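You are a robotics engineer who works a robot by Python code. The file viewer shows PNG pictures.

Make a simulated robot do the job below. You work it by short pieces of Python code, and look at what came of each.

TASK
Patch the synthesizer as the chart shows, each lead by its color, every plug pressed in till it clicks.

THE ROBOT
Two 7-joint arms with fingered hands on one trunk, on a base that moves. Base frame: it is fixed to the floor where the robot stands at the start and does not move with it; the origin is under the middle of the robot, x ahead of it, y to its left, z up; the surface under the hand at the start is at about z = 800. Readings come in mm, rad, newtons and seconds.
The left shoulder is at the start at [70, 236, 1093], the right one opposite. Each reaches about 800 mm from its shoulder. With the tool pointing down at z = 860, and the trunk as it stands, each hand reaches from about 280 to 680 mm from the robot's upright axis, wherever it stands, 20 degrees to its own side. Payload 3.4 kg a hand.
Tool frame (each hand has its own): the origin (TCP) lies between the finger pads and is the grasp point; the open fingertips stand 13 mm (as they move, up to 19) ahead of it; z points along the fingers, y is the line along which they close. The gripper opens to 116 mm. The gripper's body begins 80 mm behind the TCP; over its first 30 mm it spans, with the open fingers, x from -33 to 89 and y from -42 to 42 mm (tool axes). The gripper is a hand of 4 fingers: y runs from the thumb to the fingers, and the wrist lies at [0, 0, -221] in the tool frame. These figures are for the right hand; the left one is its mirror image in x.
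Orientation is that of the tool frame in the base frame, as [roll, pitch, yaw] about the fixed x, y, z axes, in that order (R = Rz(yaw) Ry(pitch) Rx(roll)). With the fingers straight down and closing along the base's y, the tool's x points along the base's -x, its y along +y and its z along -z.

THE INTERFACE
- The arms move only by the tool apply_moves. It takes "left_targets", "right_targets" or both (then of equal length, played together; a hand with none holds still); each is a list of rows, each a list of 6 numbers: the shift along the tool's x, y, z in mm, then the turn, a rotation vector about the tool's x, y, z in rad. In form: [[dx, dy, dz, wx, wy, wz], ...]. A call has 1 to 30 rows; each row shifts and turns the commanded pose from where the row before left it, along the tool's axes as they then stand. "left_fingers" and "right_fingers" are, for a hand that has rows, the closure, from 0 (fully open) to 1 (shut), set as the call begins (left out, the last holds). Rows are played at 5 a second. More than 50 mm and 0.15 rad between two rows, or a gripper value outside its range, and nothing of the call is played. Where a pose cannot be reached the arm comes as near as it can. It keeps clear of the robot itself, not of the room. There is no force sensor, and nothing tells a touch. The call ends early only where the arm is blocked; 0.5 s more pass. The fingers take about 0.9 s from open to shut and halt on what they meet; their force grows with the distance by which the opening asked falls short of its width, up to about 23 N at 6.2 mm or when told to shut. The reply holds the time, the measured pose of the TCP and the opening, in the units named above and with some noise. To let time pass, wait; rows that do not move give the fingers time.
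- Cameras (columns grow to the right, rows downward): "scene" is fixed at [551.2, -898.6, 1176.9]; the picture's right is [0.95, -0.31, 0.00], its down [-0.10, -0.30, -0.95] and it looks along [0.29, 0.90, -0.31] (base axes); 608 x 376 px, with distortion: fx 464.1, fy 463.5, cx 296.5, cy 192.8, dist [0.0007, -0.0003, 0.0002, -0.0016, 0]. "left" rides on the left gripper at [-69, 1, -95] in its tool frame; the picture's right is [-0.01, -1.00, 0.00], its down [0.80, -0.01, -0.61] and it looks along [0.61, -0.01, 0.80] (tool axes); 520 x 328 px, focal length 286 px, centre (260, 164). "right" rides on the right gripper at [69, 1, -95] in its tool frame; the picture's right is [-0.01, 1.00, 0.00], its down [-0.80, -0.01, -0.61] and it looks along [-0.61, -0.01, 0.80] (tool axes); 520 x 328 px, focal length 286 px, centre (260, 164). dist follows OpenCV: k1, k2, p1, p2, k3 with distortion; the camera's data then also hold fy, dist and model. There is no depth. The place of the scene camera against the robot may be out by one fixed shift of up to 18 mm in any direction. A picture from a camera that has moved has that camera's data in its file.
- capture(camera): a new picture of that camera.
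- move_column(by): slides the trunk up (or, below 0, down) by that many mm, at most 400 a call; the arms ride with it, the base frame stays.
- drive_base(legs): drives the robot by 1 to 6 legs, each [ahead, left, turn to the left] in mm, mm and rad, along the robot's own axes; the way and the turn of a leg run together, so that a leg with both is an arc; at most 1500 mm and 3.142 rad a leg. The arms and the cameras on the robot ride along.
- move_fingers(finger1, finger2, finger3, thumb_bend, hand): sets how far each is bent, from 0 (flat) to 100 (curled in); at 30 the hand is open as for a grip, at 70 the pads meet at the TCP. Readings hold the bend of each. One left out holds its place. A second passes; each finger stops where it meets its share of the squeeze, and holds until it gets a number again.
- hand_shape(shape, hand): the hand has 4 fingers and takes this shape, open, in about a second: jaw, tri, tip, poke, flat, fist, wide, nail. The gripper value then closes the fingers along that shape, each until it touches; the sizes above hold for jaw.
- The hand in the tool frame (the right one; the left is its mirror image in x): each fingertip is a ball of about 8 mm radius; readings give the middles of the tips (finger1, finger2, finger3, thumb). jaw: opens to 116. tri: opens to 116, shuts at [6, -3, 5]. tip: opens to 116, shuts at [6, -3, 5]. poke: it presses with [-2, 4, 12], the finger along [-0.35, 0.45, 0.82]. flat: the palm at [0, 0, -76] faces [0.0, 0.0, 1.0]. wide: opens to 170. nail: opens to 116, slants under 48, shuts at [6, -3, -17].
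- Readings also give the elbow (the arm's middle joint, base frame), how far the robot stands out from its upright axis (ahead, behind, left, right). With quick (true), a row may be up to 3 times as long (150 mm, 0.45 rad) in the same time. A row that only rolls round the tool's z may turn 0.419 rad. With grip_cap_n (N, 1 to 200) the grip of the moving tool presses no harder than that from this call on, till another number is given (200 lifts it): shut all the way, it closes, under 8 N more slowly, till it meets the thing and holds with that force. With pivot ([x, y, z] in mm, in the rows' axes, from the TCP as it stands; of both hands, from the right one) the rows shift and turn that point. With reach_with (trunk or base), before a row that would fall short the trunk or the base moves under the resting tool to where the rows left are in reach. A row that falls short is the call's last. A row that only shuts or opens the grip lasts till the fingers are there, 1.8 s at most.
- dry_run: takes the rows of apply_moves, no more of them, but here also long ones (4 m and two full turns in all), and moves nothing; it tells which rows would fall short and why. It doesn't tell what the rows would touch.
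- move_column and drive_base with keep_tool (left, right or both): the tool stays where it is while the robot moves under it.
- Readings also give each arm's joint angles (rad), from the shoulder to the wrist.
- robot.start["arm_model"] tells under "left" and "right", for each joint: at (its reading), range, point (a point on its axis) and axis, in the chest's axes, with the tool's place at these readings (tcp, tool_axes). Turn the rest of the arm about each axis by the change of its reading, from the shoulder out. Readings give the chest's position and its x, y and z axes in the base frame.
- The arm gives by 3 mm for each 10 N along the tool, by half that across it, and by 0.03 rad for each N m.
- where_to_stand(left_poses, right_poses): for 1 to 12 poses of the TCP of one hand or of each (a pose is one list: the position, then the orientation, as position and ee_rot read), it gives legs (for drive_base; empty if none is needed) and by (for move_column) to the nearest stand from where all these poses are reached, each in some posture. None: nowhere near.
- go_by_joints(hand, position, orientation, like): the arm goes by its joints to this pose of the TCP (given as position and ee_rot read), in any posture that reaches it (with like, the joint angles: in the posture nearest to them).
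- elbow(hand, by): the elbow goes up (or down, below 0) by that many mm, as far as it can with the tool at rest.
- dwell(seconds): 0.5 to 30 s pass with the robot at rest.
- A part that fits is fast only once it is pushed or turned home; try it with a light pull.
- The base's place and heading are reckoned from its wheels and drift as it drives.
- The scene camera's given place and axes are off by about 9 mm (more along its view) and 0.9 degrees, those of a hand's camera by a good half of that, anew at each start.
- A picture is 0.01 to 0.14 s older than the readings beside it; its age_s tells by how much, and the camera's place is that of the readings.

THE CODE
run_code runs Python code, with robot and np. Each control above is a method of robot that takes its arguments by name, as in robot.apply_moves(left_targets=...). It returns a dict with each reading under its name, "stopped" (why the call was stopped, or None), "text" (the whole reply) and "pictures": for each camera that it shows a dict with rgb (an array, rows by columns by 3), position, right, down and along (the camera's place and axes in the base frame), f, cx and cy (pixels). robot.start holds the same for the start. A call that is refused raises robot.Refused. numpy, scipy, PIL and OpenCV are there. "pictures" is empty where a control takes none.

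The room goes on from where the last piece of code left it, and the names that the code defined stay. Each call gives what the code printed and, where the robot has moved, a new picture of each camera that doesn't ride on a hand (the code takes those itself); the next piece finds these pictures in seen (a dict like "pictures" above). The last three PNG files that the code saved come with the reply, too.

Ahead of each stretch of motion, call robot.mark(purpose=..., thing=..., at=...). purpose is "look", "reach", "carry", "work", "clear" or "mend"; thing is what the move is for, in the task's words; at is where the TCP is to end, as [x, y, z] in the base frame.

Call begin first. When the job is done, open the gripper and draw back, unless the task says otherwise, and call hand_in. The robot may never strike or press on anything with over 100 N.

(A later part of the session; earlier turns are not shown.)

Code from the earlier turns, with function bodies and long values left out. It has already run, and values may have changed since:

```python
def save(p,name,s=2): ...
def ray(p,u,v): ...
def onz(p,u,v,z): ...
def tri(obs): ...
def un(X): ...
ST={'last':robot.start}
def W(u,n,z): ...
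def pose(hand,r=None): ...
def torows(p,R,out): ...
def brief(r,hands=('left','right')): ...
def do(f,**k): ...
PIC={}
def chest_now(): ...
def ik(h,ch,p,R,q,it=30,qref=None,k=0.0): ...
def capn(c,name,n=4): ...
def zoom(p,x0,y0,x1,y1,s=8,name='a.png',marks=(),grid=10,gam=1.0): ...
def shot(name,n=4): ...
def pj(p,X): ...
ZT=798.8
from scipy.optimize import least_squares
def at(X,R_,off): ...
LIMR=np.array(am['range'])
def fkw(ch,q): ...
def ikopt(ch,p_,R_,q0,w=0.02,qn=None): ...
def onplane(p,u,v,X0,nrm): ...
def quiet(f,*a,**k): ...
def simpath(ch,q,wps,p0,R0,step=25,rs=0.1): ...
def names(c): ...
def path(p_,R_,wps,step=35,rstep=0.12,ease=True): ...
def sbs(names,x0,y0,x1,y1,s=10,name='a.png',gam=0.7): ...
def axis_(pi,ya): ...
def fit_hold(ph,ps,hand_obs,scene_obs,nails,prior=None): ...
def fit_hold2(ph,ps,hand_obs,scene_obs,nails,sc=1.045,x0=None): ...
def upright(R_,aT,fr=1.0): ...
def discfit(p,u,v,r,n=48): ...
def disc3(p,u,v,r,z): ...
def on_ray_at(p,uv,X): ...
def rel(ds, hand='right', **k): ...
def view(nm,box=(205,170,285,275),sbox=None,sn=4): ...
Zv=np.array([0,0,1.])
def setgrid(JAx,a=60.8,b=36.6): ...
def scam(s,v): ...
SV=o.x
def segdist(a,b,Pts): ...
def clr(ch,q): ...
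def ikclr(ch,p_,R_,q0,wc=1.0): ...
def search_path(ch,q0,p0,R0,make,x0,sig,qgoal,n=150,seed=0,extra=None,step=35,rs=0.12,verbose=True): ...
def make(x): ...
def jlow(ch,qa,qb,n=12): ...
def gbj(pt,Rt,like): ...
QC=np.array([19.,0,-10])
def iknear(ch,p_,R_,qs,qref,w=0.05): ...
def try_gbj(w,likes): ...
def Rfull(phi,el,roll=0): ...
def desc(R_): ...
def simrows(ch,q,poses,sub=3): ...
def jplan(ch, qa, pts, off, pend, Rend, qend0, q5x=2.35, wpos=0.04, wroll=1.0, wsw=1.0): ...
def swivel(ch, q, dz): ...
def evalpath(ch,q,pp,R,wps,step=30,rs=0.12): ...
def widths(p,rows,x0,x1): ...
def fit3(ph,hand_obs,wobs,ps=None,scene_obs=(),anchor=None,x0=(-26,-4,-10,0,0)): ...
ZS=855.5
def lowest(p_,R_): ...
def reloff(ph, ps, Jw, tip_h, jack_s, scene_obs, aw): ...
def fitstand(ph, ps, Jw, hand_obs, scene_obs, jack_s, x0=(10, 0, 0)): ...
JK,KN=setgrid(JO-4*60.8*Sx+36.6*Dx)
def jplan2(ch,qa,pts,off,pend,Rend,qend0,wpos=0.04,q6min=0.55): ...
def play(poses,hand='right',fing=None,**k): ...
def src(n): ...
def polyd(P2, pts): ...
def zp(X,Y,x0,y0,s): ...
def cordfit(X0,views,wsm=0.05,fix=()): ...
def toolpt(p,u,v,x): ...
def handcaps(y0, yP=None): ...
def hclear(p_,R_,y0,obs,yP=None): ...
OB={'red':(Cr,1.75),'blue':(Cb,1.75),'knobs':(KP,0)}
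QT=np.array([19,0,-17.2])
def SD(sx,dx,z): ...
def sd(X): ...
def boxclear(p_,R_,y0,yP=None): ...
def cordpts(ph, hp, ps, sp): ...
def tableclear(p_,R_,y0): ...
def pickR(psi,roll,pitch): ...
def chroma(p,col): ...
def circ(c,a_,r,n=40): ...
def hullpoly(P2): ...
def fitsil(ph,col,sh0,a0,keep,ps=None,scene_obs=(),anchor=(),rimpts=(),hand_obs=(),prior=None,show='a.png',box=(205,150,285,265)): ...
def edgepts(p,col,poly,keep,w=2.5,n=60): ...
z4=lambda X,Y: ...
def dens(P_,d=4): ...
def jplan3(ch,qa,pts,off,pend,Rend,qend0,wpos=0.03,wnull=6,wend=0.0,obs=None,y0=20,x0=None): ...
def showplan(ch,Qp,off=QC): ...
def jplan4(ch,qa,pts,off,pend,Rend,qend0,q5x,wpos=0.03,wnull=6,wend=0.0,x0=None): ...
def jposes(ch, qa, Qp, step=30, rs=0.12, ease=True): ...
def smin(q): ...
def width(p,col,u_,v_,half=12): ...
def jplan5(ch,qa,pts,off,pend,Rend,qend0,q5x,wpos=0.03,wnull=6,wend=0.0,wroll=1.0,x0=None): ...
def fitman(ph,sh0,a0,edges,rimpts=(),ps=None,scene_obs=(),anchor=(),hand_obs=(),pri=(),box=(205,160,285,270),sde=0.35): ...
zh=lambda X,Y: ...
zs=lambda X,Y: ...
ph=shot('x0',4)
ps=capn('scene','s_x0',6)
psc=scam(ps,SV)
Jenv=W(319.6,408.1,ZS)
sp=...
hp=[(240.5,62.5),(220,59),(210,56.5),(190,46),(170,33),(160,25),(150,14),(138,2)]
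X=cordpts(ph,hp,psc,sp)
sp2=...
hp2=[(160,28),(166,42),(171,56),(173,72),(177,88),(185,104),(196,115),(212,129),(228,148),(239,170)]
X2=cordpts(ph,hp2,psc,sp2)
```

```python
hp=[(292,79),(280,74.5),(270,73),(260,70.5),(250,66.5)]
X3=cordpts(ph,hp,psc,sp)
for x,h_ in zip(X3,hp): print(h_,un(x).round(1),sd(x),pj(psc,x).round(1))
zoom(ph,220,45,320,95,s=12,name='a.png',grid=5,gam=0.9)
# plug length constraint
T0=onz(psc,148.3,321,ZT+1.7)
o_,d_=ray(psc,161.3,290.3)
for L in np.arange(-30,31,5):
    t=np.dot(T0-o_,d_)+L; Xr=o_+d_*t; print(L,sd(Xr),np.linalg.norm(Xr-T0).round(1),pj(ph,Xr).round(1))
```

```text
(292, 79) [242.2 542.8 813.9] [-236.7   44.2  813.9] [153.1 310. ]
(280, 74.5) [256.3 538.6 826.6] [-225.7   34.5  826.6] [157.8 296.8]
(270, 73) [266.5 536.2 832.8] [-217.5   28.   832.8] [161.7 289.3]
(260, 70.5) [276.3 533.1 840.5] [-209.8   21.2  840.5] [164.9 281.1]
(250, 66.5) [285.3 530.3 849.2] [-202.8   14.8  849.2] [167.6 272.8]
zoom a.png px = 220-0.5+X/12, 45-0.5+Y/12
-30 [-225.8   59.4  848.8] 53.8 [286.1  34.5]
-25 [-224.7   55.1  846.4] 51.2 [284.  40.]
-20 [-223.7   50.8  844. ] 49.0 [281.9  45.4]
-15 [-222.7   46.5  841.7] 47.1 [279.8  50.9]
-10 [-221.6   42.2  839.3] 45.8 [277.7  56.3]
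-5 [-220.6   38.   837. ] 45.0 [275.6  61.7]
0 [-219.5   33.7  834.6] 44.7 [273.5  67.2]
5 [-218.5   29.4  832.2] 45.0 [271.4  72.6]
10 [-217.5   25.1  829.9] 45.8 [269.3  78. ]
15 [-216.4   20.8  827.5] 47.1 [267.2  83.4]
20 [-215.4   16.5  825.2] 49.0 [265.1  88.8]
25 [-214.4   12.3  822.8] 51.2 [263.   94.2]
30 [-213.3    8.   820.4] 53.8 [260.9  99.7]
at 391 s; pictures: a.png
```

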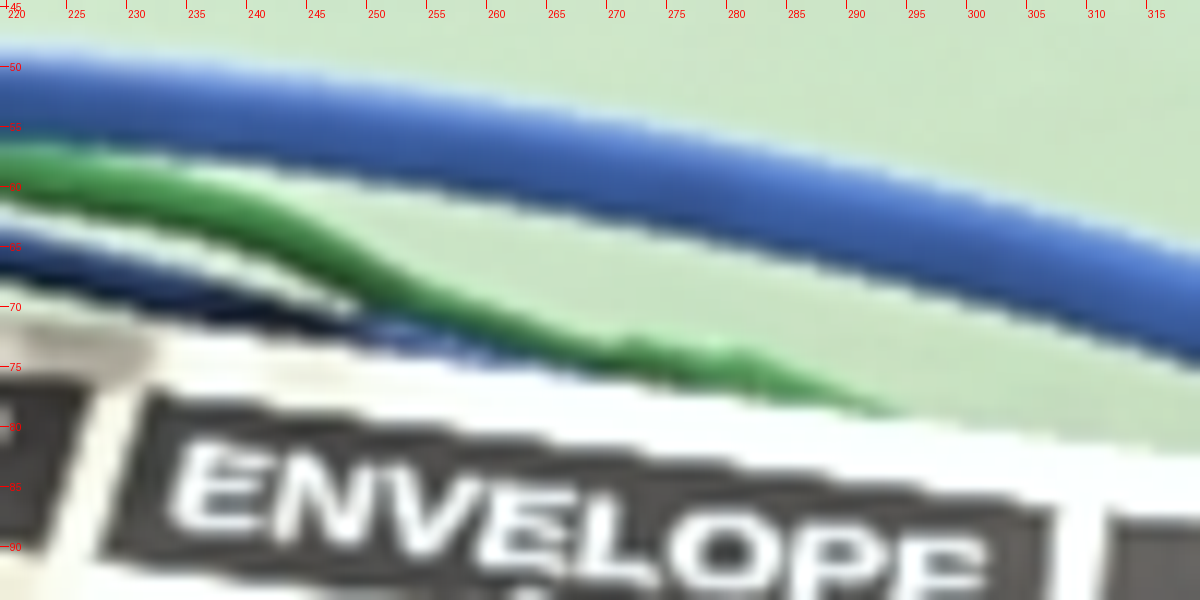

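```python
spb=np.array([(100,222),(120,220.7),(140,221.5),(155,223.5),(165,226),(173,230),(179,236),(182.5,243),(183,249),(181,256),(176,263),(170,271),(160,282.5),(150,292.5),(140,301.5),(130,310.5),(120,318.5)])
hpb=[(340,77),(320,70),(290,62),(260,56.5),(230,52.5),(210,51),(195,51),(185,53)]
Xb=cordpts(ph,hpb,psc,spb[:9])
for x,h_ in zip(Xb,hpb): print(h_,un(x).round(1),sd(x),pj(psc,x).round(1))
hpb2=[(186,58.5),(200,61.5),(220,65.5),(240,70),(255,73)]
Xb2=np.array([onz(ph,u_,v_,least_squares(lambda z:polyd(spb[8:],[pj(psc,onz(ph,u_,v_,z[0]))]),[860.]).x[0]) for u_,v_ in hpb2])
for x,h_ in zip(Xb2,hpb2): print(h_,un(x).round(1),sd(x),pj(psc,x).round(1))
m=pj(psc,OB['blue'][0][::2]); zoom(ps,70,195,210,360,s=6,name='a.png',marks=[tuple(x) for x in m])
m=pj(ph,OB['blue'][0][::2]); zoom(ph,160,20,420,150,s=5,name='b.png',marks=[tuple(x) for x in m])
print(LIMR)
```

```text
(340, 77) [265.9 439.2 919.2] [-258.6  -59.8  919.2] [110.  221.3]
(320, 70) [272.7 445.7 918.9] [-249.7  -56.8  918.9] [116.7 220.9]
(290, 62) [283.4 455.7 917. ] [-235.8  -52.2  917. ] [127.2 221. ]
(260, 56.5) [295.1 465.7 914.2] [-221.   -48.   914.2] [138.2 221.4]
(230, 52.5) [300.8 526.4 868.8] [-190.4    4.8  868.8] [172.3 256.1]
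(210, 51) [314.6 528.2 871.3] [-177.1    0.7  871.3] [179.9 251.4]
(195, 51) [324.8 524.3 876.5] [-169.5   -7.2  876.5] [182.7 245.2]
(185, 53) [331.2 511.2 886.6] [-169.2  -21.7  886.6] [179. 236.]
(186, 58.5) [332.  523.9 871.9] [-163.2  -10.6  871.9] [186.2 246.2]
(200, 61.5) [323.  524.2 867.2] [-171.2   -6.5  867.2] [182.4 251.2]
(220, 65.5) [309.  527.3 857.9] [-182.5    2.2  857.9] [177.6 260.7]
(240, 70) [294.  528.  849.6] [-196.     9.1  849.6] [170.9 269.8]
(255, 73) [281.9 528.  843.8] [-207.    14.1  843.8] [165.1 276.7]
zoom a.png px = 70-0.5+X/6, 195-0.5+Y/6
zoom b.png px = 160-0.5+X/5, 20-0.5+Y/5
[[-1.15  2.97]
 [-0.4   2.57]
 [-2.57  2.57]
 [ 0.03  2.51]
 [-2.86  2.86]
 [-2.01  2.01]
 [-3.    3.  ]]
at 391 s; pictures: a.png, b.png
```

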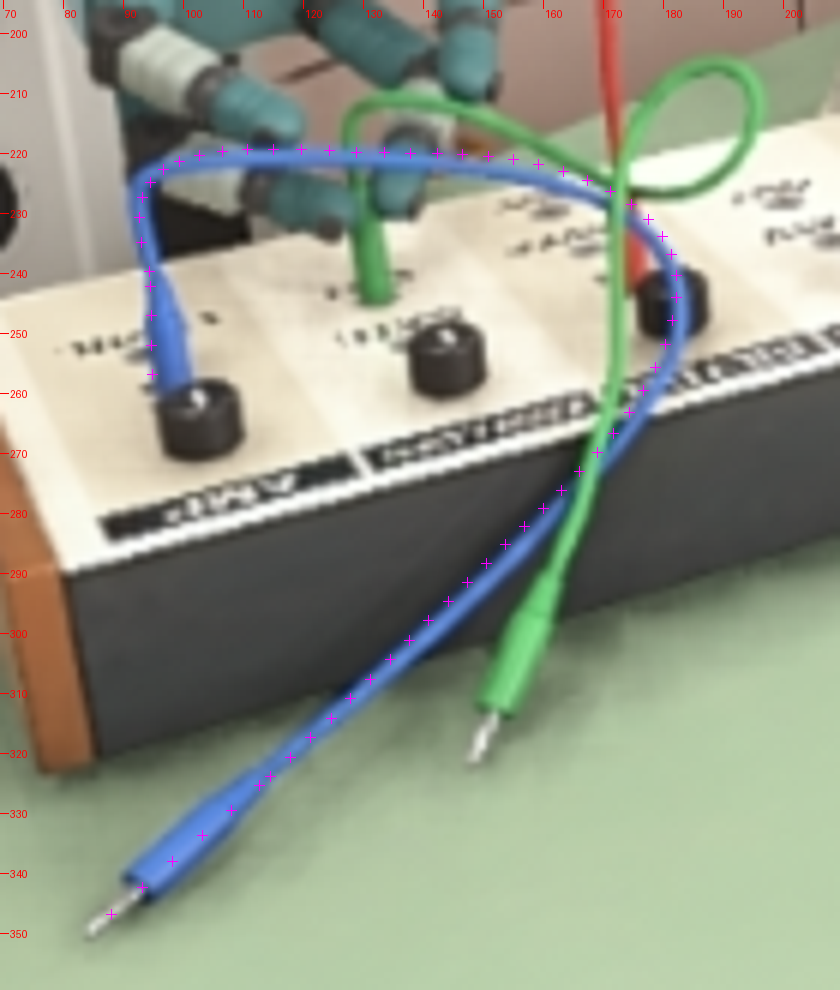

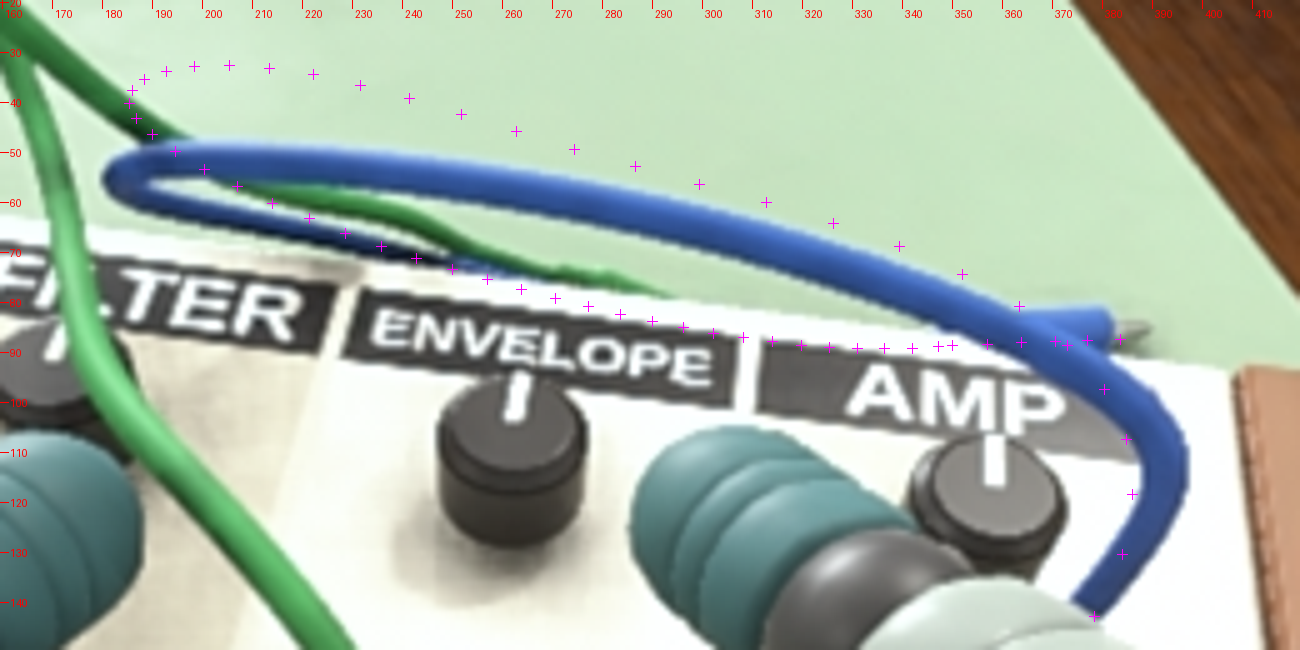

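```python
def SDs(L): return np.array([SD(*x) for x in L])
blueP=SDs([(-284.2,-77.4,856),(-281.7,-77.7,889),(-282,-74,905),(-278,-70,915),(-258.6,-59.8,919.2),(-235.8,-52.2,917),(-221,-48,914.2),(-200,-41,908),(-182,-33,899),(-169.2,-21.7,886.6),(-166,-11,873),(-171.2,-6,867.2),(-182.5,2.2,857.9),(-196,9.1,849.6),(-207,14,843.8),(-230.6,19.5,833.9),(-252,26.4,824.4),(-273.2,36.1,816.1),(-291.7,45.9,810.6),(-333,66,800.5)])
greenP=SDs([(-245.6,46.2,800.5),(-217.5,27,831.5),(-209.8,21.2,840.5),(-202.8,14.8,849.2),(-196.7,9.1,857.1),(-186.2,-6.3,871.7),(-182.6,-14.9,880.4),(-176.5,-27.7,897.6),(-170.5,-35.1,910.5),(-163.4,-36.4,921.1),(-158.5,-35.2,925.8),(-149,-27,928),(-143,-17,922),(-146,-14,909),(-157,-20.7,901.5),(-162.7,-28.5,898.8),(-174.8,-51.6,899.6),(-192.6,-79.8,910),(-209.2,-93.8,914.1),(-217.5,-100.8,913),(-222.8,-106.2,906),(-223,-110,889),(-223,-110,856)])
OB['blue']=(dens(blueP,3),2.0); OB['green']=(dens(greenP,3),2.0)
OB['g1']=(dens(np.array([Jenv,Jenv+33*Zv]),3),4.8); Jamp=SD(-284.2,-77.4,ZS); OB['b1']=(dens(np.array([Jamp,Jamp+33*Zv]),3),4.8)
print({k:(v[0].shape,v[1]) for k,v in OB.items()})
ch=chest_now(); q=np.array(ST['last']['right_joint angles']); pp,R=pose('right')
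print(desc(R),q)
for psi,roll,pitch in [(-70,0,0),(-70,25,0),(-70,-25,0),(-70,0,14),(-70,0,-14)]:
    R_=pickR(psi,roll,pitch); print(psi,roll,pitch,'z',un(R_[:,2]).round(2),'x',un(R_[:,0]).round(2),'y',un(R_[:,1]).round(2))
```

```text
{'red': ((93, 3), 3), 'blue': ((136, 3), 2.0), 'knobs': ((240, 3), 0), 'green': ((133, 3), 2.0), 'g1': ((11, 3), 4.8), 'b1': ((11, 3), 4.8)}
[-14.37  23.17  -0.95] [-0.08  1.04 -1.51  1.62  2.45  1.63  1.19]
-70 0 0 z [ 0.  0. -1.] x [ 0.94 -0.34  0.  ] y [0.34 0.94 0.  ]
-70 25 0 z [ 0.14  0.4  -0.91] x [ 0.94 -0.34  0.  ] y [0.31 0.85 0.42]
-70 -25 0 z [-0.14 -0.4  -0.91] x [ 0.94 -0.34 -0.  ] y [ 0.31  0.85 -0.42]
-70 0 14 z [ 0.23 -0.08 -0.97] x [ 0.91 -0.33  0.24] y [0.34 0.94 0.  ]
-70 0 -14 z [-0.23  0.08 -0.97] x [ 0.91 -0.33 -0.24] y [ 0.34  0.94 -0.  ]
at 391 s; pictures: none, as the robot has not moved
```

```python
G=dens(greenP[1:],1.0)
obs={k:OB[k] for k in ('blue','knobs','red')}
obs['gfar']=(G[45:],2.0)
res=[]
for s in (12,16,20,26,32):
    X=G[s]; d=G[s+4]-G[s-4]; d/=np.linalg.norm(d)
    for psi in range(-110,-20,10):
        for roll in range(-50,1,10):
            for pitch in (0,10,20,30,40):
                R_=pickR(psi,roll,pitch)
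                dy=np.degrees(np.arcsin(d@R_[:,1]))
                if abs(dy)>15: continue
                al=np.degrees(np.arctan2(-d@R_[:,2],d@R_[:,0]))
                if not -5<al<40: continue
                p_,_=at(X,R_,QT+[0,0,2])
                hc=hclear(p_,R_,13,obs); bc=boxclear(p_,R_,13); tc=tableclear(p_,R_,13)
                res.append((min(bc[0],tc[0],hc['blue'][0]+2),s,psi,roll,pitch,round(dy),round(al),bc,tc,hc['blue'],hc['gfar']))
res.sort(key=lambda x:-x[0])
for x in res[:25]: print(x)
```

```text
(np.float64(4.5), 20, -50, -40, 20, -13, 26, (np.float64(6.1), 'Q-d'), (np.float64(7.3), 'P+p'), (np.float64(2.5), 'Q-d'), (np.float64(13.9), 'Q-d'))
(np.float64(4.2), 20, -50, -40, 10, -13, 36, (np.float64(5.8), 'Q-d'), (np.float64(13.2), 'P+p'), (np.float64(2.2), 'Q-n'), (np.float64(7.2), 'cam'))
(np.float64(4.2), 20, -40, -40, 20, -8, 31, (np.float64(7.6), 'Q-d'), (np.float64(7.3), 'P+p'), (np.float64(2.2), 'Q-n'), (np.float64(12.0), 'cam'))
(np.float64(3.8), 20, -30, -40, 20, -3, 37, (np.float64(9.1), 'Q-d'), (np.float64(7.3), 'P+p'), (np.float64(1.8), 'Q-n'), (np.float64(0.5), 'cam'))
(np.float64(3.7), 20, -40, -30, 30, 0, 21, (np.float64(7.4), 'Q-d'), (np.float64(9.7), 'P+p'), (np.float64(1.7), 'Q-n'), (np.float64(16.8), 'Q-d'))
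(np.float64(3.6), 26, -40, -40, 30, -8, 21, (np.float64(4.9), 'Q-d'), (np.float64(5.2), 'P+p'), (np.float64(1.6), 'Q+d'), (np.float64(10.2), 'Q-d'))
(np.float64(3.6), 26, -40, -30, 40, 0, 12, (np.float64(4.7), 'Q-d'), (np.float64(6.6), 'P+p'), (np.float64(1.6), 'Q+d'), (np.float64(11.9), 'Q-d'))
(np.float64(3.5), 20, -50, -30, 20, -5, 27, (np.float64(5.4), 'Q-d'), (np.float64(16.6), 'P+p'), (np.float64(1.5), 'Q-d'), (np.float64(15.4), 'Q-d'))
(np.float64(3.5), 20, -50, -30, 30, -5, 17, (np.float64(5.7), 'Q-d'), (np.float64(9.7), 'P+p'), (np.float64(1.5), 'Q-d'), (np.float64(15.6), 'Q-d'))
(np.float64(3.5), 26, -40, -40, 20, -8, 31, (np.float64(4.6), 'Q-d'), (np.float64(11.4), 'P+p'), (np.float64(1.5), 'Q+d'), (np.float64(9.9), 'Q-d'))
(np.float64(3.4), 20, -60, -30, 20, -12, 23, (np.float64(3.8), 'Q-d'), (np.float64(16.6), 'P+p'), (np.float64(1.4), 'Q-d'), (np.float64(14.1), 'Q-d'))
(np.float64(3.4), 26, -40, -30, 30, 0, 22, (np.float64(4.4), 'Q-d'), (np.float64(13.7), 'P+p'), (np.float64(1.4), 'Q+d'), (np.float64(11.6), 'Q-d'))
(np.float64(3.4), 26, -40, -20, 40, 8, 11, (np.float64(4.4), 'Q-d'), (np.float64(15.2), 'P+p'), (np.float64(1.4), 'Q+d'), (np.float64(11.4), 'Q+d'))
(np.float64(3.3), 20, -60, -30, 30, -12, 13, (np.float64(4.0), 'Q-d'), (np.float64(9.7), 'P+p'), (np.float64(1.3), 'Q-d'), (np.float64(14.4), 'Q-d'))
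(np.float64(3.3), 26, -50, -40, 30, -13, 16, (np.float64(3.3), 'Q-d'), (np.float64(5.2), 'P+p'), (np.float64(2.3), 'Q+d'), (np.float64(9.2), 'Q-d'))
(np.float64(3.3), 26, -40, -30, 20, 0, 32, (np.float64(4.2), 'Q-d'), (np.float64(20.7), 'P+p'), (np.float64(1.3), 'Q+d'), (np.float64(9.8), 'cam'))
(np.float64(3.3), 26, -40, -20, 30, 8, 21, (np.float64(4.1), 'Q-d'), (np.float64(21.0), 'P+d'), (np.float64(1.3), 'Q+d'), (np.float64(11.1), 'Q+d'))
(np.float64(3.2), 20, -60, -30, 10, -12, 33, (np.float64(3.2), 'Q-d'), (np.float64(23.2), 'P+p'), (np.float64(1.4), 'Q-d'), (np.float64(12.3), 'cam'))
(np.float64(3.2), 26, -40, -20, 20, 8, 31, (np.float64(3.9), 'Q-d'), (np.float64(26.3), 'P+n'), (np.float64(1.2), 'Q+d'), (np.float64(10.8), 'Q+d'))
(np.float64(3.1), 20, -50, -30, 10, -5, 37, (np.float64(5.1), 'Q-d'), (np.float64(23.2), 'P+p'), (np.float64(1.1), 'Q-n'), (np.float64(2.4), 'cam'))
(np.float64(3.1), 26, -50, -40, 20, -13, 26, (np.float64(3.1), 'Q-d'), (np.float64(11.4), 'P+p'), (np.float64(2.2), 'Q+d'), (np.float64(8.9), 'Q-d'))
(np.float64(3.0), 20, -40, -30, 20, 0, 31, (np.float64(7.2), 'Q-d'), (np.float64(16.6), 'P+p'), (np.float64(1.0), 'Q-n'), (np.float64(11.7), 'cam'))
(np.float64(3.0), 20, -30, -30, 30, 5, 27, (np.float64(9.3), 'Q-d'), (np.float64(9.7), 'P+p'), (np.float64(1.0), 'Q-n'), (np.float64(16.2), 'Q+d'))
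(np.float64(2.9), 26, -50, -40, 10, -13, 36, (np.float64(2.9), 'Q-d'), (np.float64(17.2), 'P+p'), (np.float64(2.1), 'Q+d'), (np.float64(6.0), 'cam'))
(np.float64(2.9), 26, -50, -30, 40, -6, 7, (np.float64(2.9), 'Q-d'), (np.float64(6.6), 'P+p'), (np.float64(1.4), 'P-d'), (np.float64(10.8), 'Q-d'))
at 391 s; pictures: none, as the robot has not moved
```

```python
T0=greenP[0]; aG=(greenP[0]-greenP[1]); aG/=np.linalg.norm(aG)
res=[]
for L in (10,15,19):
    X=T0-aG*(38-L)
    for psi in range(-110,-40,10):
        for roll in range(-40,1,10):
            for pitch in (-10,0,10,20):
                R_=pickR(psi,roll,pitch)
                dy=np.degrees(np.arcsin(-aG@R_[:,1]))
                if abs(dy)>20: continue
                p_,_=at(X,R_,QT+[0,0,1])
                hc=hclear(p_,R_,17,{**obs,'gfar':(G[15:],2.)}); bc=boxclear(p_,R_,17); tc=tableclear(p_,R_,17)
                res.append((float(min(bc[0],tc[0]+2,hc['blue'][0]+3)),L,psi,roll,pitch,round(dy),[(float(a),b) for a,b in (bc,tc,hc['blue'],hc['gfar'])]))
res.sort(key=lambda x:-x[0])
for x in res[:14]: print(x)
qg=np.array([0.6,0.6,-0.5,1.2,1.5,-1.0,0.5])
for dz in (0,-60,-120):
    ch2=(ch[0]+dz*Zv,ch[1])
    for psi,roll,pitch in [(-70,-20,0),(-50,-10,15),(-35,0,20)]:
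        p_,R_=at(SD(-205,38,835),pickR(psi,roll,pitch),QT)
        sols=[]
        rng=np.random.default_rng(0)
        for i in range(10):
            qq,e,m=ikopt(ch2,p_,R_,rng.uniform(LIMR[:,0],LIMR[:,1]))
            if e<0.1 and qq[5]<0: sols.append((round(m,2),qq.round(2)))
        sols.sort(key=lambda x:-x[0]); print(dz,psi,roll,pitch,sols[:2])
```

```text
(-1.5999999999999996, 15, -50, -30, 0, -1, [(10.2, 'Q-p'), (-2.1, 'Q+p'), (-4.6, 'Q-d'), (-2.4, 'cam')])
(-2.4000000000000004, 10, -50, -30, 0, -1, [(10.2, 'Q-p'), (1.3, 'Q+p'), (-5.4, 'Q-d'), (-5.8, 'cam')])
(-2.7, 19, -50, -30, 0, -1, [(10.6, 'Q-p'), (-4.7, 'P+p'), (-4.1, 'Q-d'), (0.5, 'cam')])
(-2.8, 10, -50, -30, 10, -1, [(13.4, 'Q-p'), (-4.8, 'P+p'), (-5.2, 'Q-d'), (14.0, 'cam')])
(-2.9000000000000004, 15, -50, -20, 10, 7, [(8.3, 'Q-p'), (-3.5, 'P+n'), (-5.9, 'Q-d'), (19.2, 'cam')])
(-3.0999999999999996, 19, -50, -20, 0, 7, [(5.6, 'Q-p'), (-0.1, 'P+n'), (-6.1, 'Q-d'), (2.4, 'cam')])
(-3.2, 19, -60, -30, 0, -7, [(5.4, 'Q-p'), (-4.7, 'P+p'), (-6.2, 'Q-d'), (10.6, 'cam')])
(-3.5999999999999996, 15, -60, -30, 0, -7, [(5.3, 'Q-p'), (-2.1, 'Q+p'), (-6.6, 'Q-d'), (8.0, 'cam')])
(-3.5999999999999996, 15, -50, -20, 0, 7, [(4.2, 'Q-p'), (2.6, 'P+n'), (-6.6, 'Q-d'), (2.7, 'cam')])
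(-3.5999999999999996, 19, -60, -30, -10, -7, [(1.8, 'Q-p'), (-5.1, 'Q+p'), (-6.6, 'Q-d'), (-1.9, 'cam')])
(-3.7, 10, -50, -20, 10, 7, [(7.0, 'Q-p'), (-0.1, 'P+n'), (-6.7, 'Q-d'), (19.2, 'cam')])
(-3.8, 10, -60, -30, 10, -7, [(8.4, 'Q-p'), (-4.8, 'P+p'), (-6.8, 'Q-d'), (24.0, 'Q-d')])
(-3.8, 10, -50, -20, 20, 7, [(10.5, 'Q-p'), (-5.8, 'P+n'), (-6.4, 'Q-d'), (24.7, 'Q+d')])
(-3.9000000000000004, 15, -60, -30, -10, -7, [(2.1, 'Q-p'), (-2.4, 'Q+p'), (-6.9, 'Q-d'), (-5.0, 'cam')])
0 -70 -20 0 []
0 -50 -10 15 []
0 -35 0 20 []
-60 -70 -20 0 [(np.float64(0.44), array([ 0.68,  0.47,  1.59,  0.47, -1.08, -1.33, -0.8 ])), (np.float64(0.44), array([ 0.68,  0.47,  1.59,  0.47, -1.08, -1.33, -0.8 ]))]
-60 -50 -10 15 []
-60 -35 0 20 []
-120 -70 -20 0 [(np.float64(0.65), array([ 0.95,  0.31,  1.83,  0.93, -1.43, -1.36, -1.06])), (np.float64(0.65), array([ 0.95,  0.31,  1.83,  0.93, -1.43, -1.36, -1.06]))]
-120 -50 -10 15 [(np.float64(0.55), array([ 0.91,  0.45,  1.88,  0.79, -1.28, -1.46, -1.45])), (np.float64(0.55), array([ 0.91,  0.45,  1.88,  0.79, -1.28, -1.46, -1.45]))]
-120 -35 0 20 [(np.float64(0.64), array([ 0.36,  1.16, -0.89,  0.67,  1.89, -1.28, -1.13])), (np.float64(0.5), array([ 0.86,  0.52,  1.88,  0.67, -1.17, -1.51, -1.73]))]
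at 391 s; pictures: none, as the robot has not moved
```

```python
res=[]
PT=np.array([-19,0,-17.2])
ob2={'blue':(OB['blue'][0][60:],2.0),'knobs':OB['knobs'],'gfar':(G[8::3],2.)}
for pair,off in (('Q',QT),('P',PT)):
  for L in (8,14,20):
    X=T0-aG*(38-L)
    for psi in range(-90,-10,10):
        for roll in range(-40,11,10):
            for pitch in ((-10,0,10,20) if pair=='Q' else (20,30,40,50,60)):
                R_=pickR(psi,roll,pitch)
                dy=np.degrees(np.arcsin(-aG@R_[:,1]))
                if abs(dy)>35: continue
                y0=13.25/np.cos(np.radians(dy))+2.5
                p_,_=at(X,R_,off+[0,0,2])
                bc=boxclear(p_,R_,y0); tc=tableclear(p_,R_,y0)
                if min(bc[0],tc[0]+2)<0: continue
                hc=hclear(p_,R_,y0,ob2)
                res.append((float(min(bc[0],tc[0]+2,hc['blue'][0]+3,hc['gfar'][0]+3)),pair,L,psi,roll,pitch,round(dy),[(float(a),b) for a,b in (bc,tc,hc['blue'],hc['gfar'])]))
res.sort(key=lambda x:-x[0])
for x in res[:16]: print(x)
print([x for x in res if x[1]=='P'][:5])
```

```text
(4.7, 'Q', 14, -20, -20, 0, 22, [(17.8, 'Q+p'), (4.3, 'P+n'), (1.7, 'Q-d'), (4.2, 'cam')])
(4.0, 'Q', 14, -20, -20, -10, 22, [(8.1, 'Q+p'), (4.4, 'Q+n'), (1.0, 'Q-d'), (6.1, 'cam')])
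(3.9, 'Q', 8, -20, -20, 10, 22, [(20.1, 'Q+p'), (2.2, 'P+n'), (0.9, 'Q-d'), (10.3, 'cam')])
(3.8, 'Q', 20, -20, -10, 0, 31, [(20.4, 'Q+p'), (1.8, 'Q+n'), (0.8, 'Q-d'), (10.6, 'Q+m')])
(3.6, 'Q', 8, -20, -20, 0, 22, [(15.3, 'Q+p'), (8.3, 'P+n'), (0.6, 'Q-d'), (2.3, 'cam')])
(3.5, 'Q', 14, -20, -10, 0, 31, [(17.9, 'Q+p'), (5.9, 'P+n'), (0.5, 'Q-d'), (9.3, 'Q+m')])
(3.4, 'Q', 8, -20, -10, 10, 31, [(20.2, 'Q+p'), (3.5, 'P+n'), (0.4, 'Q-d'), (8.7, 'Q+d')])
(3.2, 'Q', 8, -20, -20, -10, 22, [(6.6, 'Q+p'), (8.4, 'Q+n'), (0.2, 'Q-d'), (2.1, 'cam')])
(2.9, 'Q', 8, -20, -10, 0, 31, [(15.4, 'Q+p'), (9.9, 'P+n'), (-0.1, 'Q-d'), (8.1, 'Q+d')])
(2.6, 'Q', 14, -20, -10, -10, 31, [(9.9, 'Q+p'), (6.0, 'Q+n'), (-0.4, 'Q-d'), (5.7, 'Q+p')])
(2.6, 'Q', 20, -20, -10, -10, 31, [(11.2, 'cam'), (1.9, 'Q+n'), (-0.4, 'Q-d'), (4.1, 'Q+p')])
(2.3, 'Q', 8, -20, -10, -10, 31, [(8.3, 'Q+p'), (10.0, 'Q+n'), (-0.7, 'Q-d'), (7.4, 'Q+p')])
(2.3, 'Q', 20, -30, -20, 0, 18, [(17.0, 'cam'), (0.3, 'Q+n'), (-0.5, 'Q-d'), (-0.6, 'cam')])
(2.3, 'Q', 20, -20, -20, -10, 22, [(7.6, 'cam'), (0.3, 'Q+n'), (1.2, 'Q-d'), (6.2, 'Q+p')])
(2.2, 'Q', 20, -20, -20, 0, 22, [(17.0, 'cam'), (0.2, 'Q+n'), (2.2, 'Q-d'), (6.1, 'cam')])
(1.8, 'P', 20, -30, -20, 40, 18, [(1.8, 'Q-d'), (0.8, 'P+p'), (0.9, 'Q+d'), (1.0, 'Q+d')])
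[(1.8, 'P', 20, -30, -20, 40, 18, [(1.8, 'Q-d'), (0.8, 'P+p'), (0.9, 'Q+d'), (1.0, 'Q+d')]), (1.6, 'P', 20, -40, -20, 40, 13, [(1.6, 'Q-d'), (0.9, 'P+p'), (-0.5, 'P-d'), (0.6, 'Q+d')]), (0.7999999999999998, 'P', 14, -40, -20, 50, 13, [(4.1, 'Q-n'), (1.7, 'P+p'), (-1.3, 'P-d'), (-2.2, 'Q+d')]), (0.3, 'P', 20, -20, -20, 40, 22, [(0.3, 'Q+d'), (0.7, 'P+p'), (0.5, 'Q+d'), (2.0, 'Q+d')]), (0.2999999999999998, 'P', 8, -40, -20, 60, 13, [(6.6, 'Q-n'), (2.0, 'P+p'), (-2.7, 'P-d'), (0.1, 'Q+d')])]
at 391 s; pictures: none, as the robot has not moved
```

```python
ch=chest_now(); q=np.array(ST['last']['right_joint angles']); pp,R=pose('right')
q,_=ik('right',ch,pp,R,q)
h=R[:,2]*[1,1,0]; h/=np.linalg.norm(h)
q1,_=ik('right',ch,pp-22*h+22*Zv,R,q)
DZ=120
ch2=(ch[0]-DZ*Zv,ch[1])
Rh=pickR(-28,-10,0); ph_,_=at(SD(-232,48,900),Rh,QT)
qe,e,m=ikopt(ch2,ph_,Rh,np.array([0.36,1.16,-0.89,0.67,1.89,-1.28,-1.13])); print(qe.round(2),e,m)
for nm,(X,R_) in {'barrel':(T0-aG*24,pickR(-22,-18,0)),'out':(SD(-205,75,822),pickR(-35,0,0)),'cord':(SD(-195,38,835),pickR(-38,0,15))}.items():
    p_,_=at(X,R_,QT); qq,e=ik('right',ch2,p_,R_,qe,it=60); print(nm,qq.round(2),e,smin(qq).round(3),clr(ch2,qq).round(0))
A=pp-22*h+22*Zv+R@QC; B=ph_+DZ*Zv+Rh@QC
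print(un(A),un(B))
pts_=[W(305,385,975),W(285,410,1005),W(265,450,1020),W(252,490,1028),W(245,520,1028)]
Qp=jplan4(ch,q1,pts_,QC,ph_+DZ*Zv,Rh,qe,2.45,wend=0.5)
showplan(ch,Qp)
```

```text
[ 0.36  1.63 -1.1   1.41  1.64 -0.98 -0.67] 1.4199744227193411e-05 0.9394551711817241
barrel [ 0.34  1.33 -1.1   1.2   1.36 -1.03 -0.65] 3.4340450365062123e-06 0.271 [371. 309. 315.]
out [ 0.36  1.33 -1.11  1.    1.8  -0.84 -0.85] 1.1984322004001651e-05 0.218 [371. 349. 372.]
cord [ 0.4   1.29 -1.09  0.89  2.   -1.09 -0.97] 0.00016424103399989047 0.195 [364. 350. 379.]
[324.05 392.12 945.7 ] [ 243.82  547.64 1012.91]
[-0.08  1.5  -1.61  2.09  2.44  1.3   0.83] [305. 388. 974.] z [-0.07  0.71 -0.7 ] x [0.29 0.69 0.67]
[-0.06  1.86 -1.55  2.2   2.46  0.8   0.54] [ 285.  412. 1003.] z [ 0.    0.52 -0.86] x [0.62 0.67 0.4 ]
[-0.08  2.04 -1.36  2.06  2.42  0.24  0.33] [ 265.  452. 1019.] z [ 0.05  0.3  -0.95] x [0.88 0.45 0.18]
[-0.01  2.   -1.2   1.81  2.26 -0.31  0.11] [ 253.  490. 1028.] z [ 0.04  0.08 -1.  ] x [1.   0.06 0.04]
[-0.01  1.86 -1.    1.58  2.02 -0.68 -0.27] [ 246.  520. 1028.] z [-0.04 -0.05 -1.  ] x [ 0.87 -0.49 -0.01]
[ 0.    1.64 -0.78  1.41  1.68 -0.95 -0.68] [ 244.  548. 1013.] z [-0.15 -0.08 -0.98] x [ 0.47 -0.88 -0.  ]
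at 391 s; pictures: none, as the robot has not moved
```

```python
poses=jposes(ch,q,np.vstack([q1,Qp]),step=32,rs=0.13)
Qs,e=simrows(ch,q,poses)
print(len(poses),e,Qs[-1].round(2),np.abs(np.diff(Qs,axis=0)).max(0).round(2))
for (p_,R_),qq in zip(poses,Qs):
    hc=hclear(p_,R_,22,{k:OB[k] for k in ('red','blue','green','g1','b1')})
    print(un(p_).round(0),qq.round(2),{k:(float(v[0]),v[1]) for k,v in hc.items() if v[0]<30})
print(robot.dry_run(right_targets=torows(pp,R,poses)[:30])['text'])
```

```text
27 0.00013030110716671627 [ 0.03  1.64 -0.81  1.41  1.67 -0.96 -0.68] [0.05 0.1  0.06 0.12 0.08 0.16 0.09]
[323. 404. 912.] [-0.09  1.01 -1.5   1.64  2.44  1.71  1.2 ] {'green': (21.7, 'P+n'), 'g1': (20.1, 'P+n')}
[322. 393. 926.] [-0.1   1.09 -1.53  1.76  2.43  1.7   1.14] {}
[317. 391. 931.] [-0.1   1.19 -1.56  1.85  2.43  1.62  1.07] {}
[312. 389. 937.] [-0.09  1.28 -1.58  1.93  2.43  1.53  1.  ] {}
[306. 386. 944.] [-0.08  1.38 -1.6   2.01  2.43  1.43  0.93] {}
[300. 383. 951.] [-0.08  1.47 -1.62  2.07  2.44  1.33  0.85] {}
[294. 382. 961.] [-0.07  1.57 -1.62  2.13  2.44  1.22  0.77] {}
[288. 385. 970.] [-0.07  1.68 -1.61  2.18  2.45  1.09  0.69] {}
[281. 393. 979.] [-0.06  1.77 -1.58  2.2   2.45  0.95  0.61] {}
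[273. 405. 987.] [-0.06  1.86 -1.54  2.2   2.46  0.8   0.54] {}
[265. 416. 994.] [-0.07  1.93 -1.49  2.17  2.46  0.64  0.47] {}
[258. 428. 999.] [-0.09  1.99 -1.44  2.14  2.45  0.48  0.42] {}
[ 252.  439. 1003.] [-0.1   2.02 -1.38  2.09  2.43  0.33  0.37] {}
[ 247.  451. 1007.] [-0.1   2.04 -1.33  2.03  2.38  0.17  0.34] {}
[ 243.  463. 1011.] [-0.06  2.04 -1.3   1.96  2.32  0.01  0.31] {}
[ 239.  475. 1014.] [-0.01  2.03 -1.27  1.89  2.27 -0.15  0.25] {}
[ 235.  486. 1016.] [ 0.01  2.01 -1.24  1.83  2.23 -0.28  0.16] {}
[ 232.  496. 1018.] [ 0.03  1.98 -1.2   1.77  2.19 -0.39  0.08] {}
[ 230.  505. 1020.] [ 0.03  1.95 -1.15  1.71  2.15 -0.48 -0.01] {}
[ 229.  514. 1020.] [ 0.03  1.92 -1.11  1.66  2.1  -0.56 -0.09] {}
[ 228.  522. 1019.] [ 0.03  1.89 -1.06  1.62  2.05 -0.63 -0.18] {}
[ 229.  529. 1018.] [ 0.02  1.85 -1.02  1.58  2.   -0.69 -0.27] {}
[ 230.  537. 1015.] [ 0.02  1.81 -0.97  1.54  1.94 -0.75 -0.36] {}
[ 231.  544. 1012.] [ 0.02  1.77 -0.92  1.5   1.87 -0.81 -0.45] {}
[ 232.  552. 1009.] [ 0.02  1.72 -0.88  1.46  1.8  -0.87 -0.54] {}
[ 233.  560. 1005.] [ 0.03  1.67 -0.83  1.43  1.71 -0.93 -0.63] {}
[ 233.  564. 1003.] [ 0.03  1.64 -0.81  1.41  1.67 -0.96 -0.68] {}
every row is in reach
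right fingertips at the last pose, as now bent (base frame): [[558.0, -267.0, 994.0], [548.0, -308.0, 1000.0], [530.0, -311.0, 1003.0], [505.0, -277.0, 1005.0]]
at 391 s; pictures: scene
```

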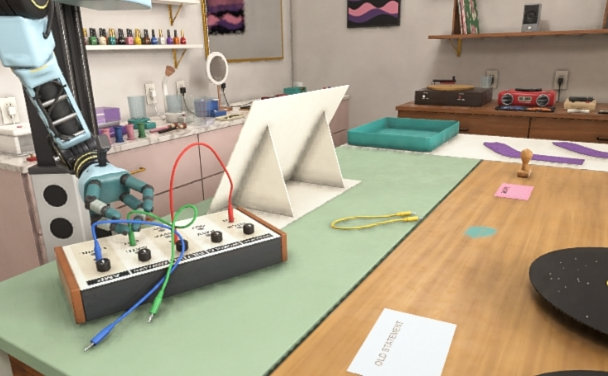

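```python
robot.mark(purpose='clear',thing='green plug in ENVELOPE OUT',at=[float(x) for x in poses[1][0]])
r=do(robot.apply_moves,right_targets=[[0,0,0,0,0,0]],right_fingers=0.7)
print(r['right_fingertips'],r['right_shape'])
robot.mark(purpose='reach',thing='free plug of the green lead',at=[float(x) for x in poses[-1][0]])
r=play(poses)
ph=shot('x1',3); save(ph,'a.png',2)
```

```text
[[19.3, 25.5, -17.5], [-18.7, 24.6, -17.6], [-18.6, -24.4, -17.1], [19.5, -24.9, -17.2]] nail
t 399.4 None [ 230.9  564.8 1000.8] [ 233.4  563.6 1003.1] [0.147, 1.653, -0.923, 1.419, 1.679, -0.955, -0.681]
at 399 s; pictures: scene, a.png
```

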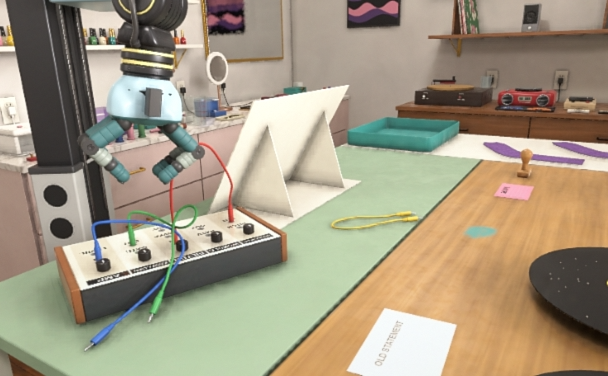

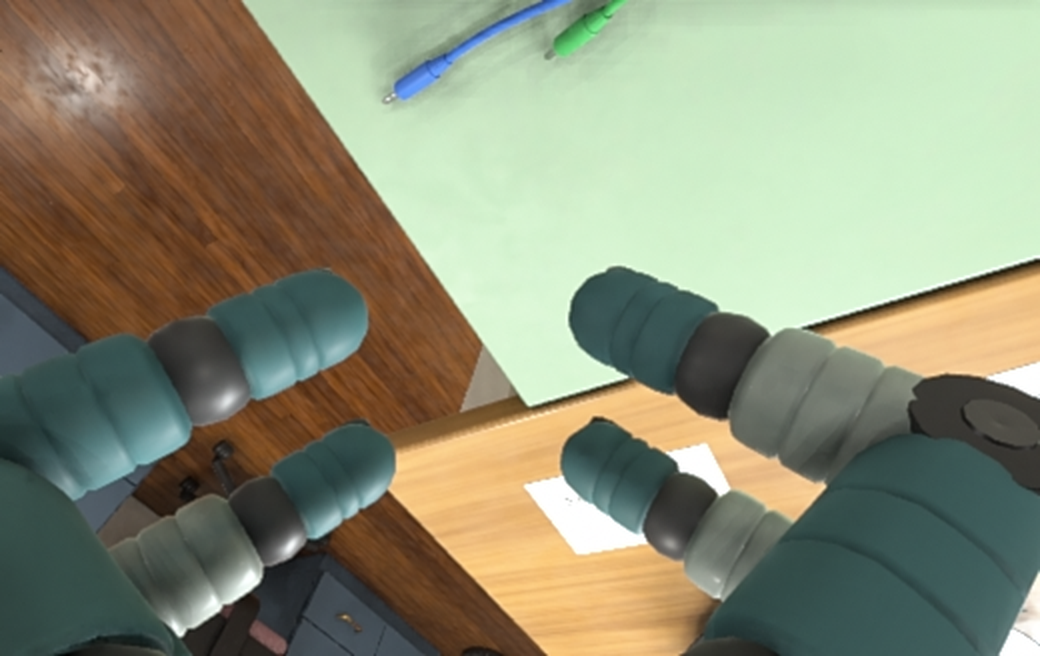

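```python
pp,R=pose('right'); print(hclear(pp-120*Zv,R,25,OB),boxclear(pp-120*Zv,R,25))
robot.mark(purpose='reach',thing='free plug of the green lead',at=[float(x) for x in pp-120*Zv])
r=do(robot.move_column,by=-120); brief(r,('right',))
ph=shot('x2',4); ps=capn('scene','s_x2',5); psc=scam(ps,SV)
mk=[tuple(x) for x in pj(ph,greenP[:6])]+[(x[0],x[1],(255,255,0)) for x in pj(ph,blueP[11:])]
zoom(ph,130,0,390,160,s=5,name='a.png',marks=mk); zoom(ps,70,150,250,360,s=5,name='b.png')
```

```text
{'red': (np.float64(74.6), 'cam'), 'blue': (np.float64(51.4), 'Q+d'), 'knobs': (np.float64(74.4), 'Q+d'), 'green': (np.float64(46.6), 'Q+d'), 'g1': (np.float64(122.5), 'cam'), 'b1': (np.float64(114.8), 'Q-m')} (np.float64(54.0), 'Q+d')
t 401.7 stopped None base [459.0, 373.7, -0.29] chest [459.9, 377.9, 1299.8]
right p [ 536.8 -292.4  882.4] un [233.16 565.06 882.4 ] gap 33.6 q [0.108, 1.651, -0.888, 1.415, 1.681, -0.949, -0.679] elb un [ 219.66  358.79 1299.8 ]
zoom a.png px = 130-0.5+X/5, 0-0.5+Y/5
zoom b.png px = 70-0.5+X/5, 150-0.5+Y/5
at 402 s; pictures: scene, a.png, b.png
```

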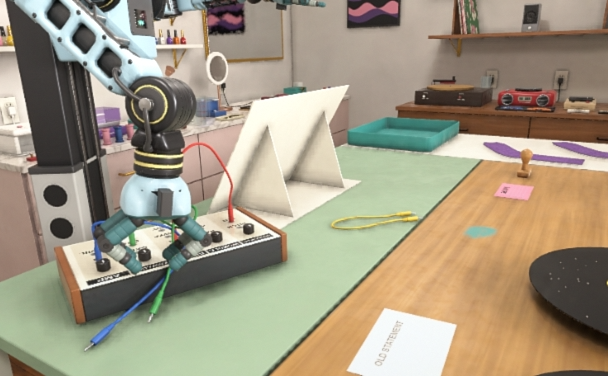

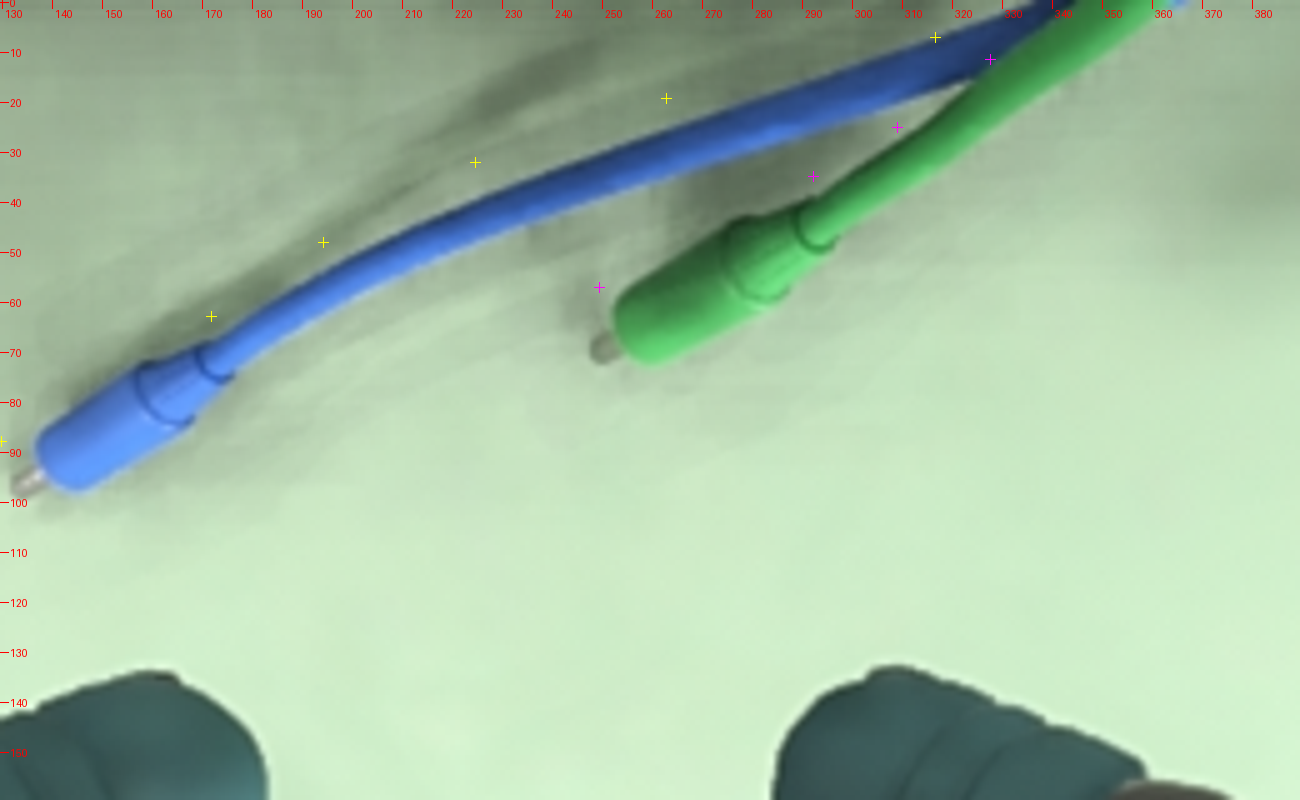

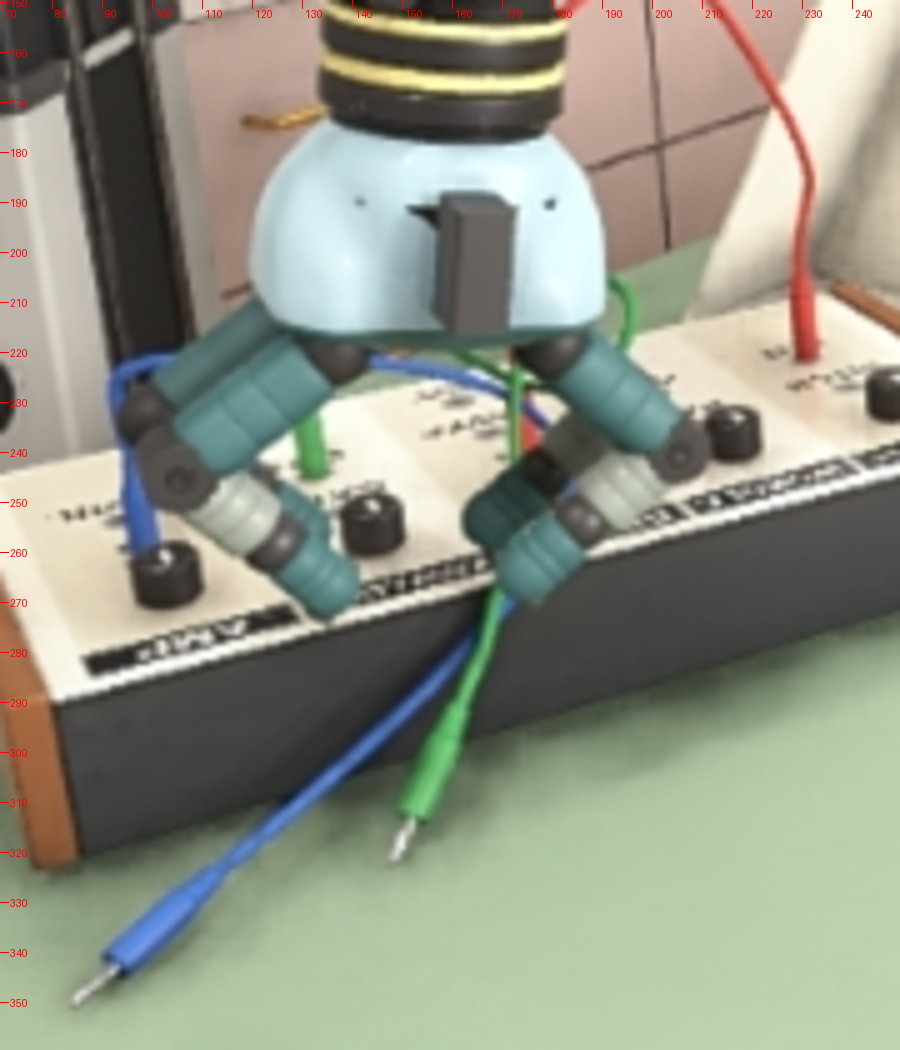

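```python
Tg=onz(ph,250.1,69.1,ZT+1.8); Tb=onz(ph,133.0,97.3,ZT+2.5)
print(sd(Tg),pj(psc,Tg),sd(Tb),pj(psc,Tb))
offs=np.mean([np.array([148.5,320.8])-pj(psc,Tg),np.array([84.3,349.8])-pj(psc,Tb)],axis=0); print(offs)
for nm,a,b in [('bar',(259.1,64.5),(152.3,312.3)),('sh',(281.9,51.1),(157.8,296.8)),('rel',(293.1,44.3),(161.3,290.3))]:
    X,e=tri([(ph,*a),(psc,*(np.array(b)-offs))]); print(nm,sd(X),e,np.linalg.norm(X-Tg).round(1))
Xg=cordpts(ph,[(293.1,44.3),(309.5,32.5),(321.5,23.1),(335.5,12.5),(353.5,0.5)],psc,sp-offs)
print([sd(x) for x in Xg])
spb2=np.array([(181,256),(176,263),(170,271),(160,282.5),(150,292.5),(140,301.5),(130,310.5),(120,318.5),(112,325.5),(100,337)])
Xb=cordpts(ph,[(172.9,71.5),(199.5,54.5),(229.5,40.9),(269.5,29.5),(309.5,15.9),(329.5,7.5)],psc,spb2-offs)
print([sd(x) for x in Xb])
# where is the back wall in this camera's world?
save(ph,'a.png',2)
```

```text
[-245.8   53.6  800.6] [149.64 323.48] [-332.5   72.8  801.3] [ 84.65 352.71]
[-0.75 -2.8 ]
bar [-238.5   48.2  808.5] [array([-0.1, -0. ]), array([ 0.1, -0. ])] 12.0
sh [-224.5   36.5  822.8] [array([-2.2, -0.5]), array([ 0.8, -0.2])] 35.2
rel [-217.9   31.8  828.8] [array([-1.3, -0.3]), array([ 0.5, -0.1])] 45.2
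[array([-217.1,   31.3,  831.1]), array([-209.5,   24.5,  838.8]), array([-204.7,   19.8,  844.3]), array([-199.9,   15.1,  850.2]), array([-194.6,   10.3,  857.4])]
[array([-292.7,   51.4,  810. ]), array([-271.6,   40.2,  814.2]), array([-251.2,   31.7,  820.3]), array([-228.3,   24.7,  830. ]), array([-209.8,   18. ,  839. ]), array([-201.9,   14.5,  843. ])]
at 402 s; pictures: a.png
```

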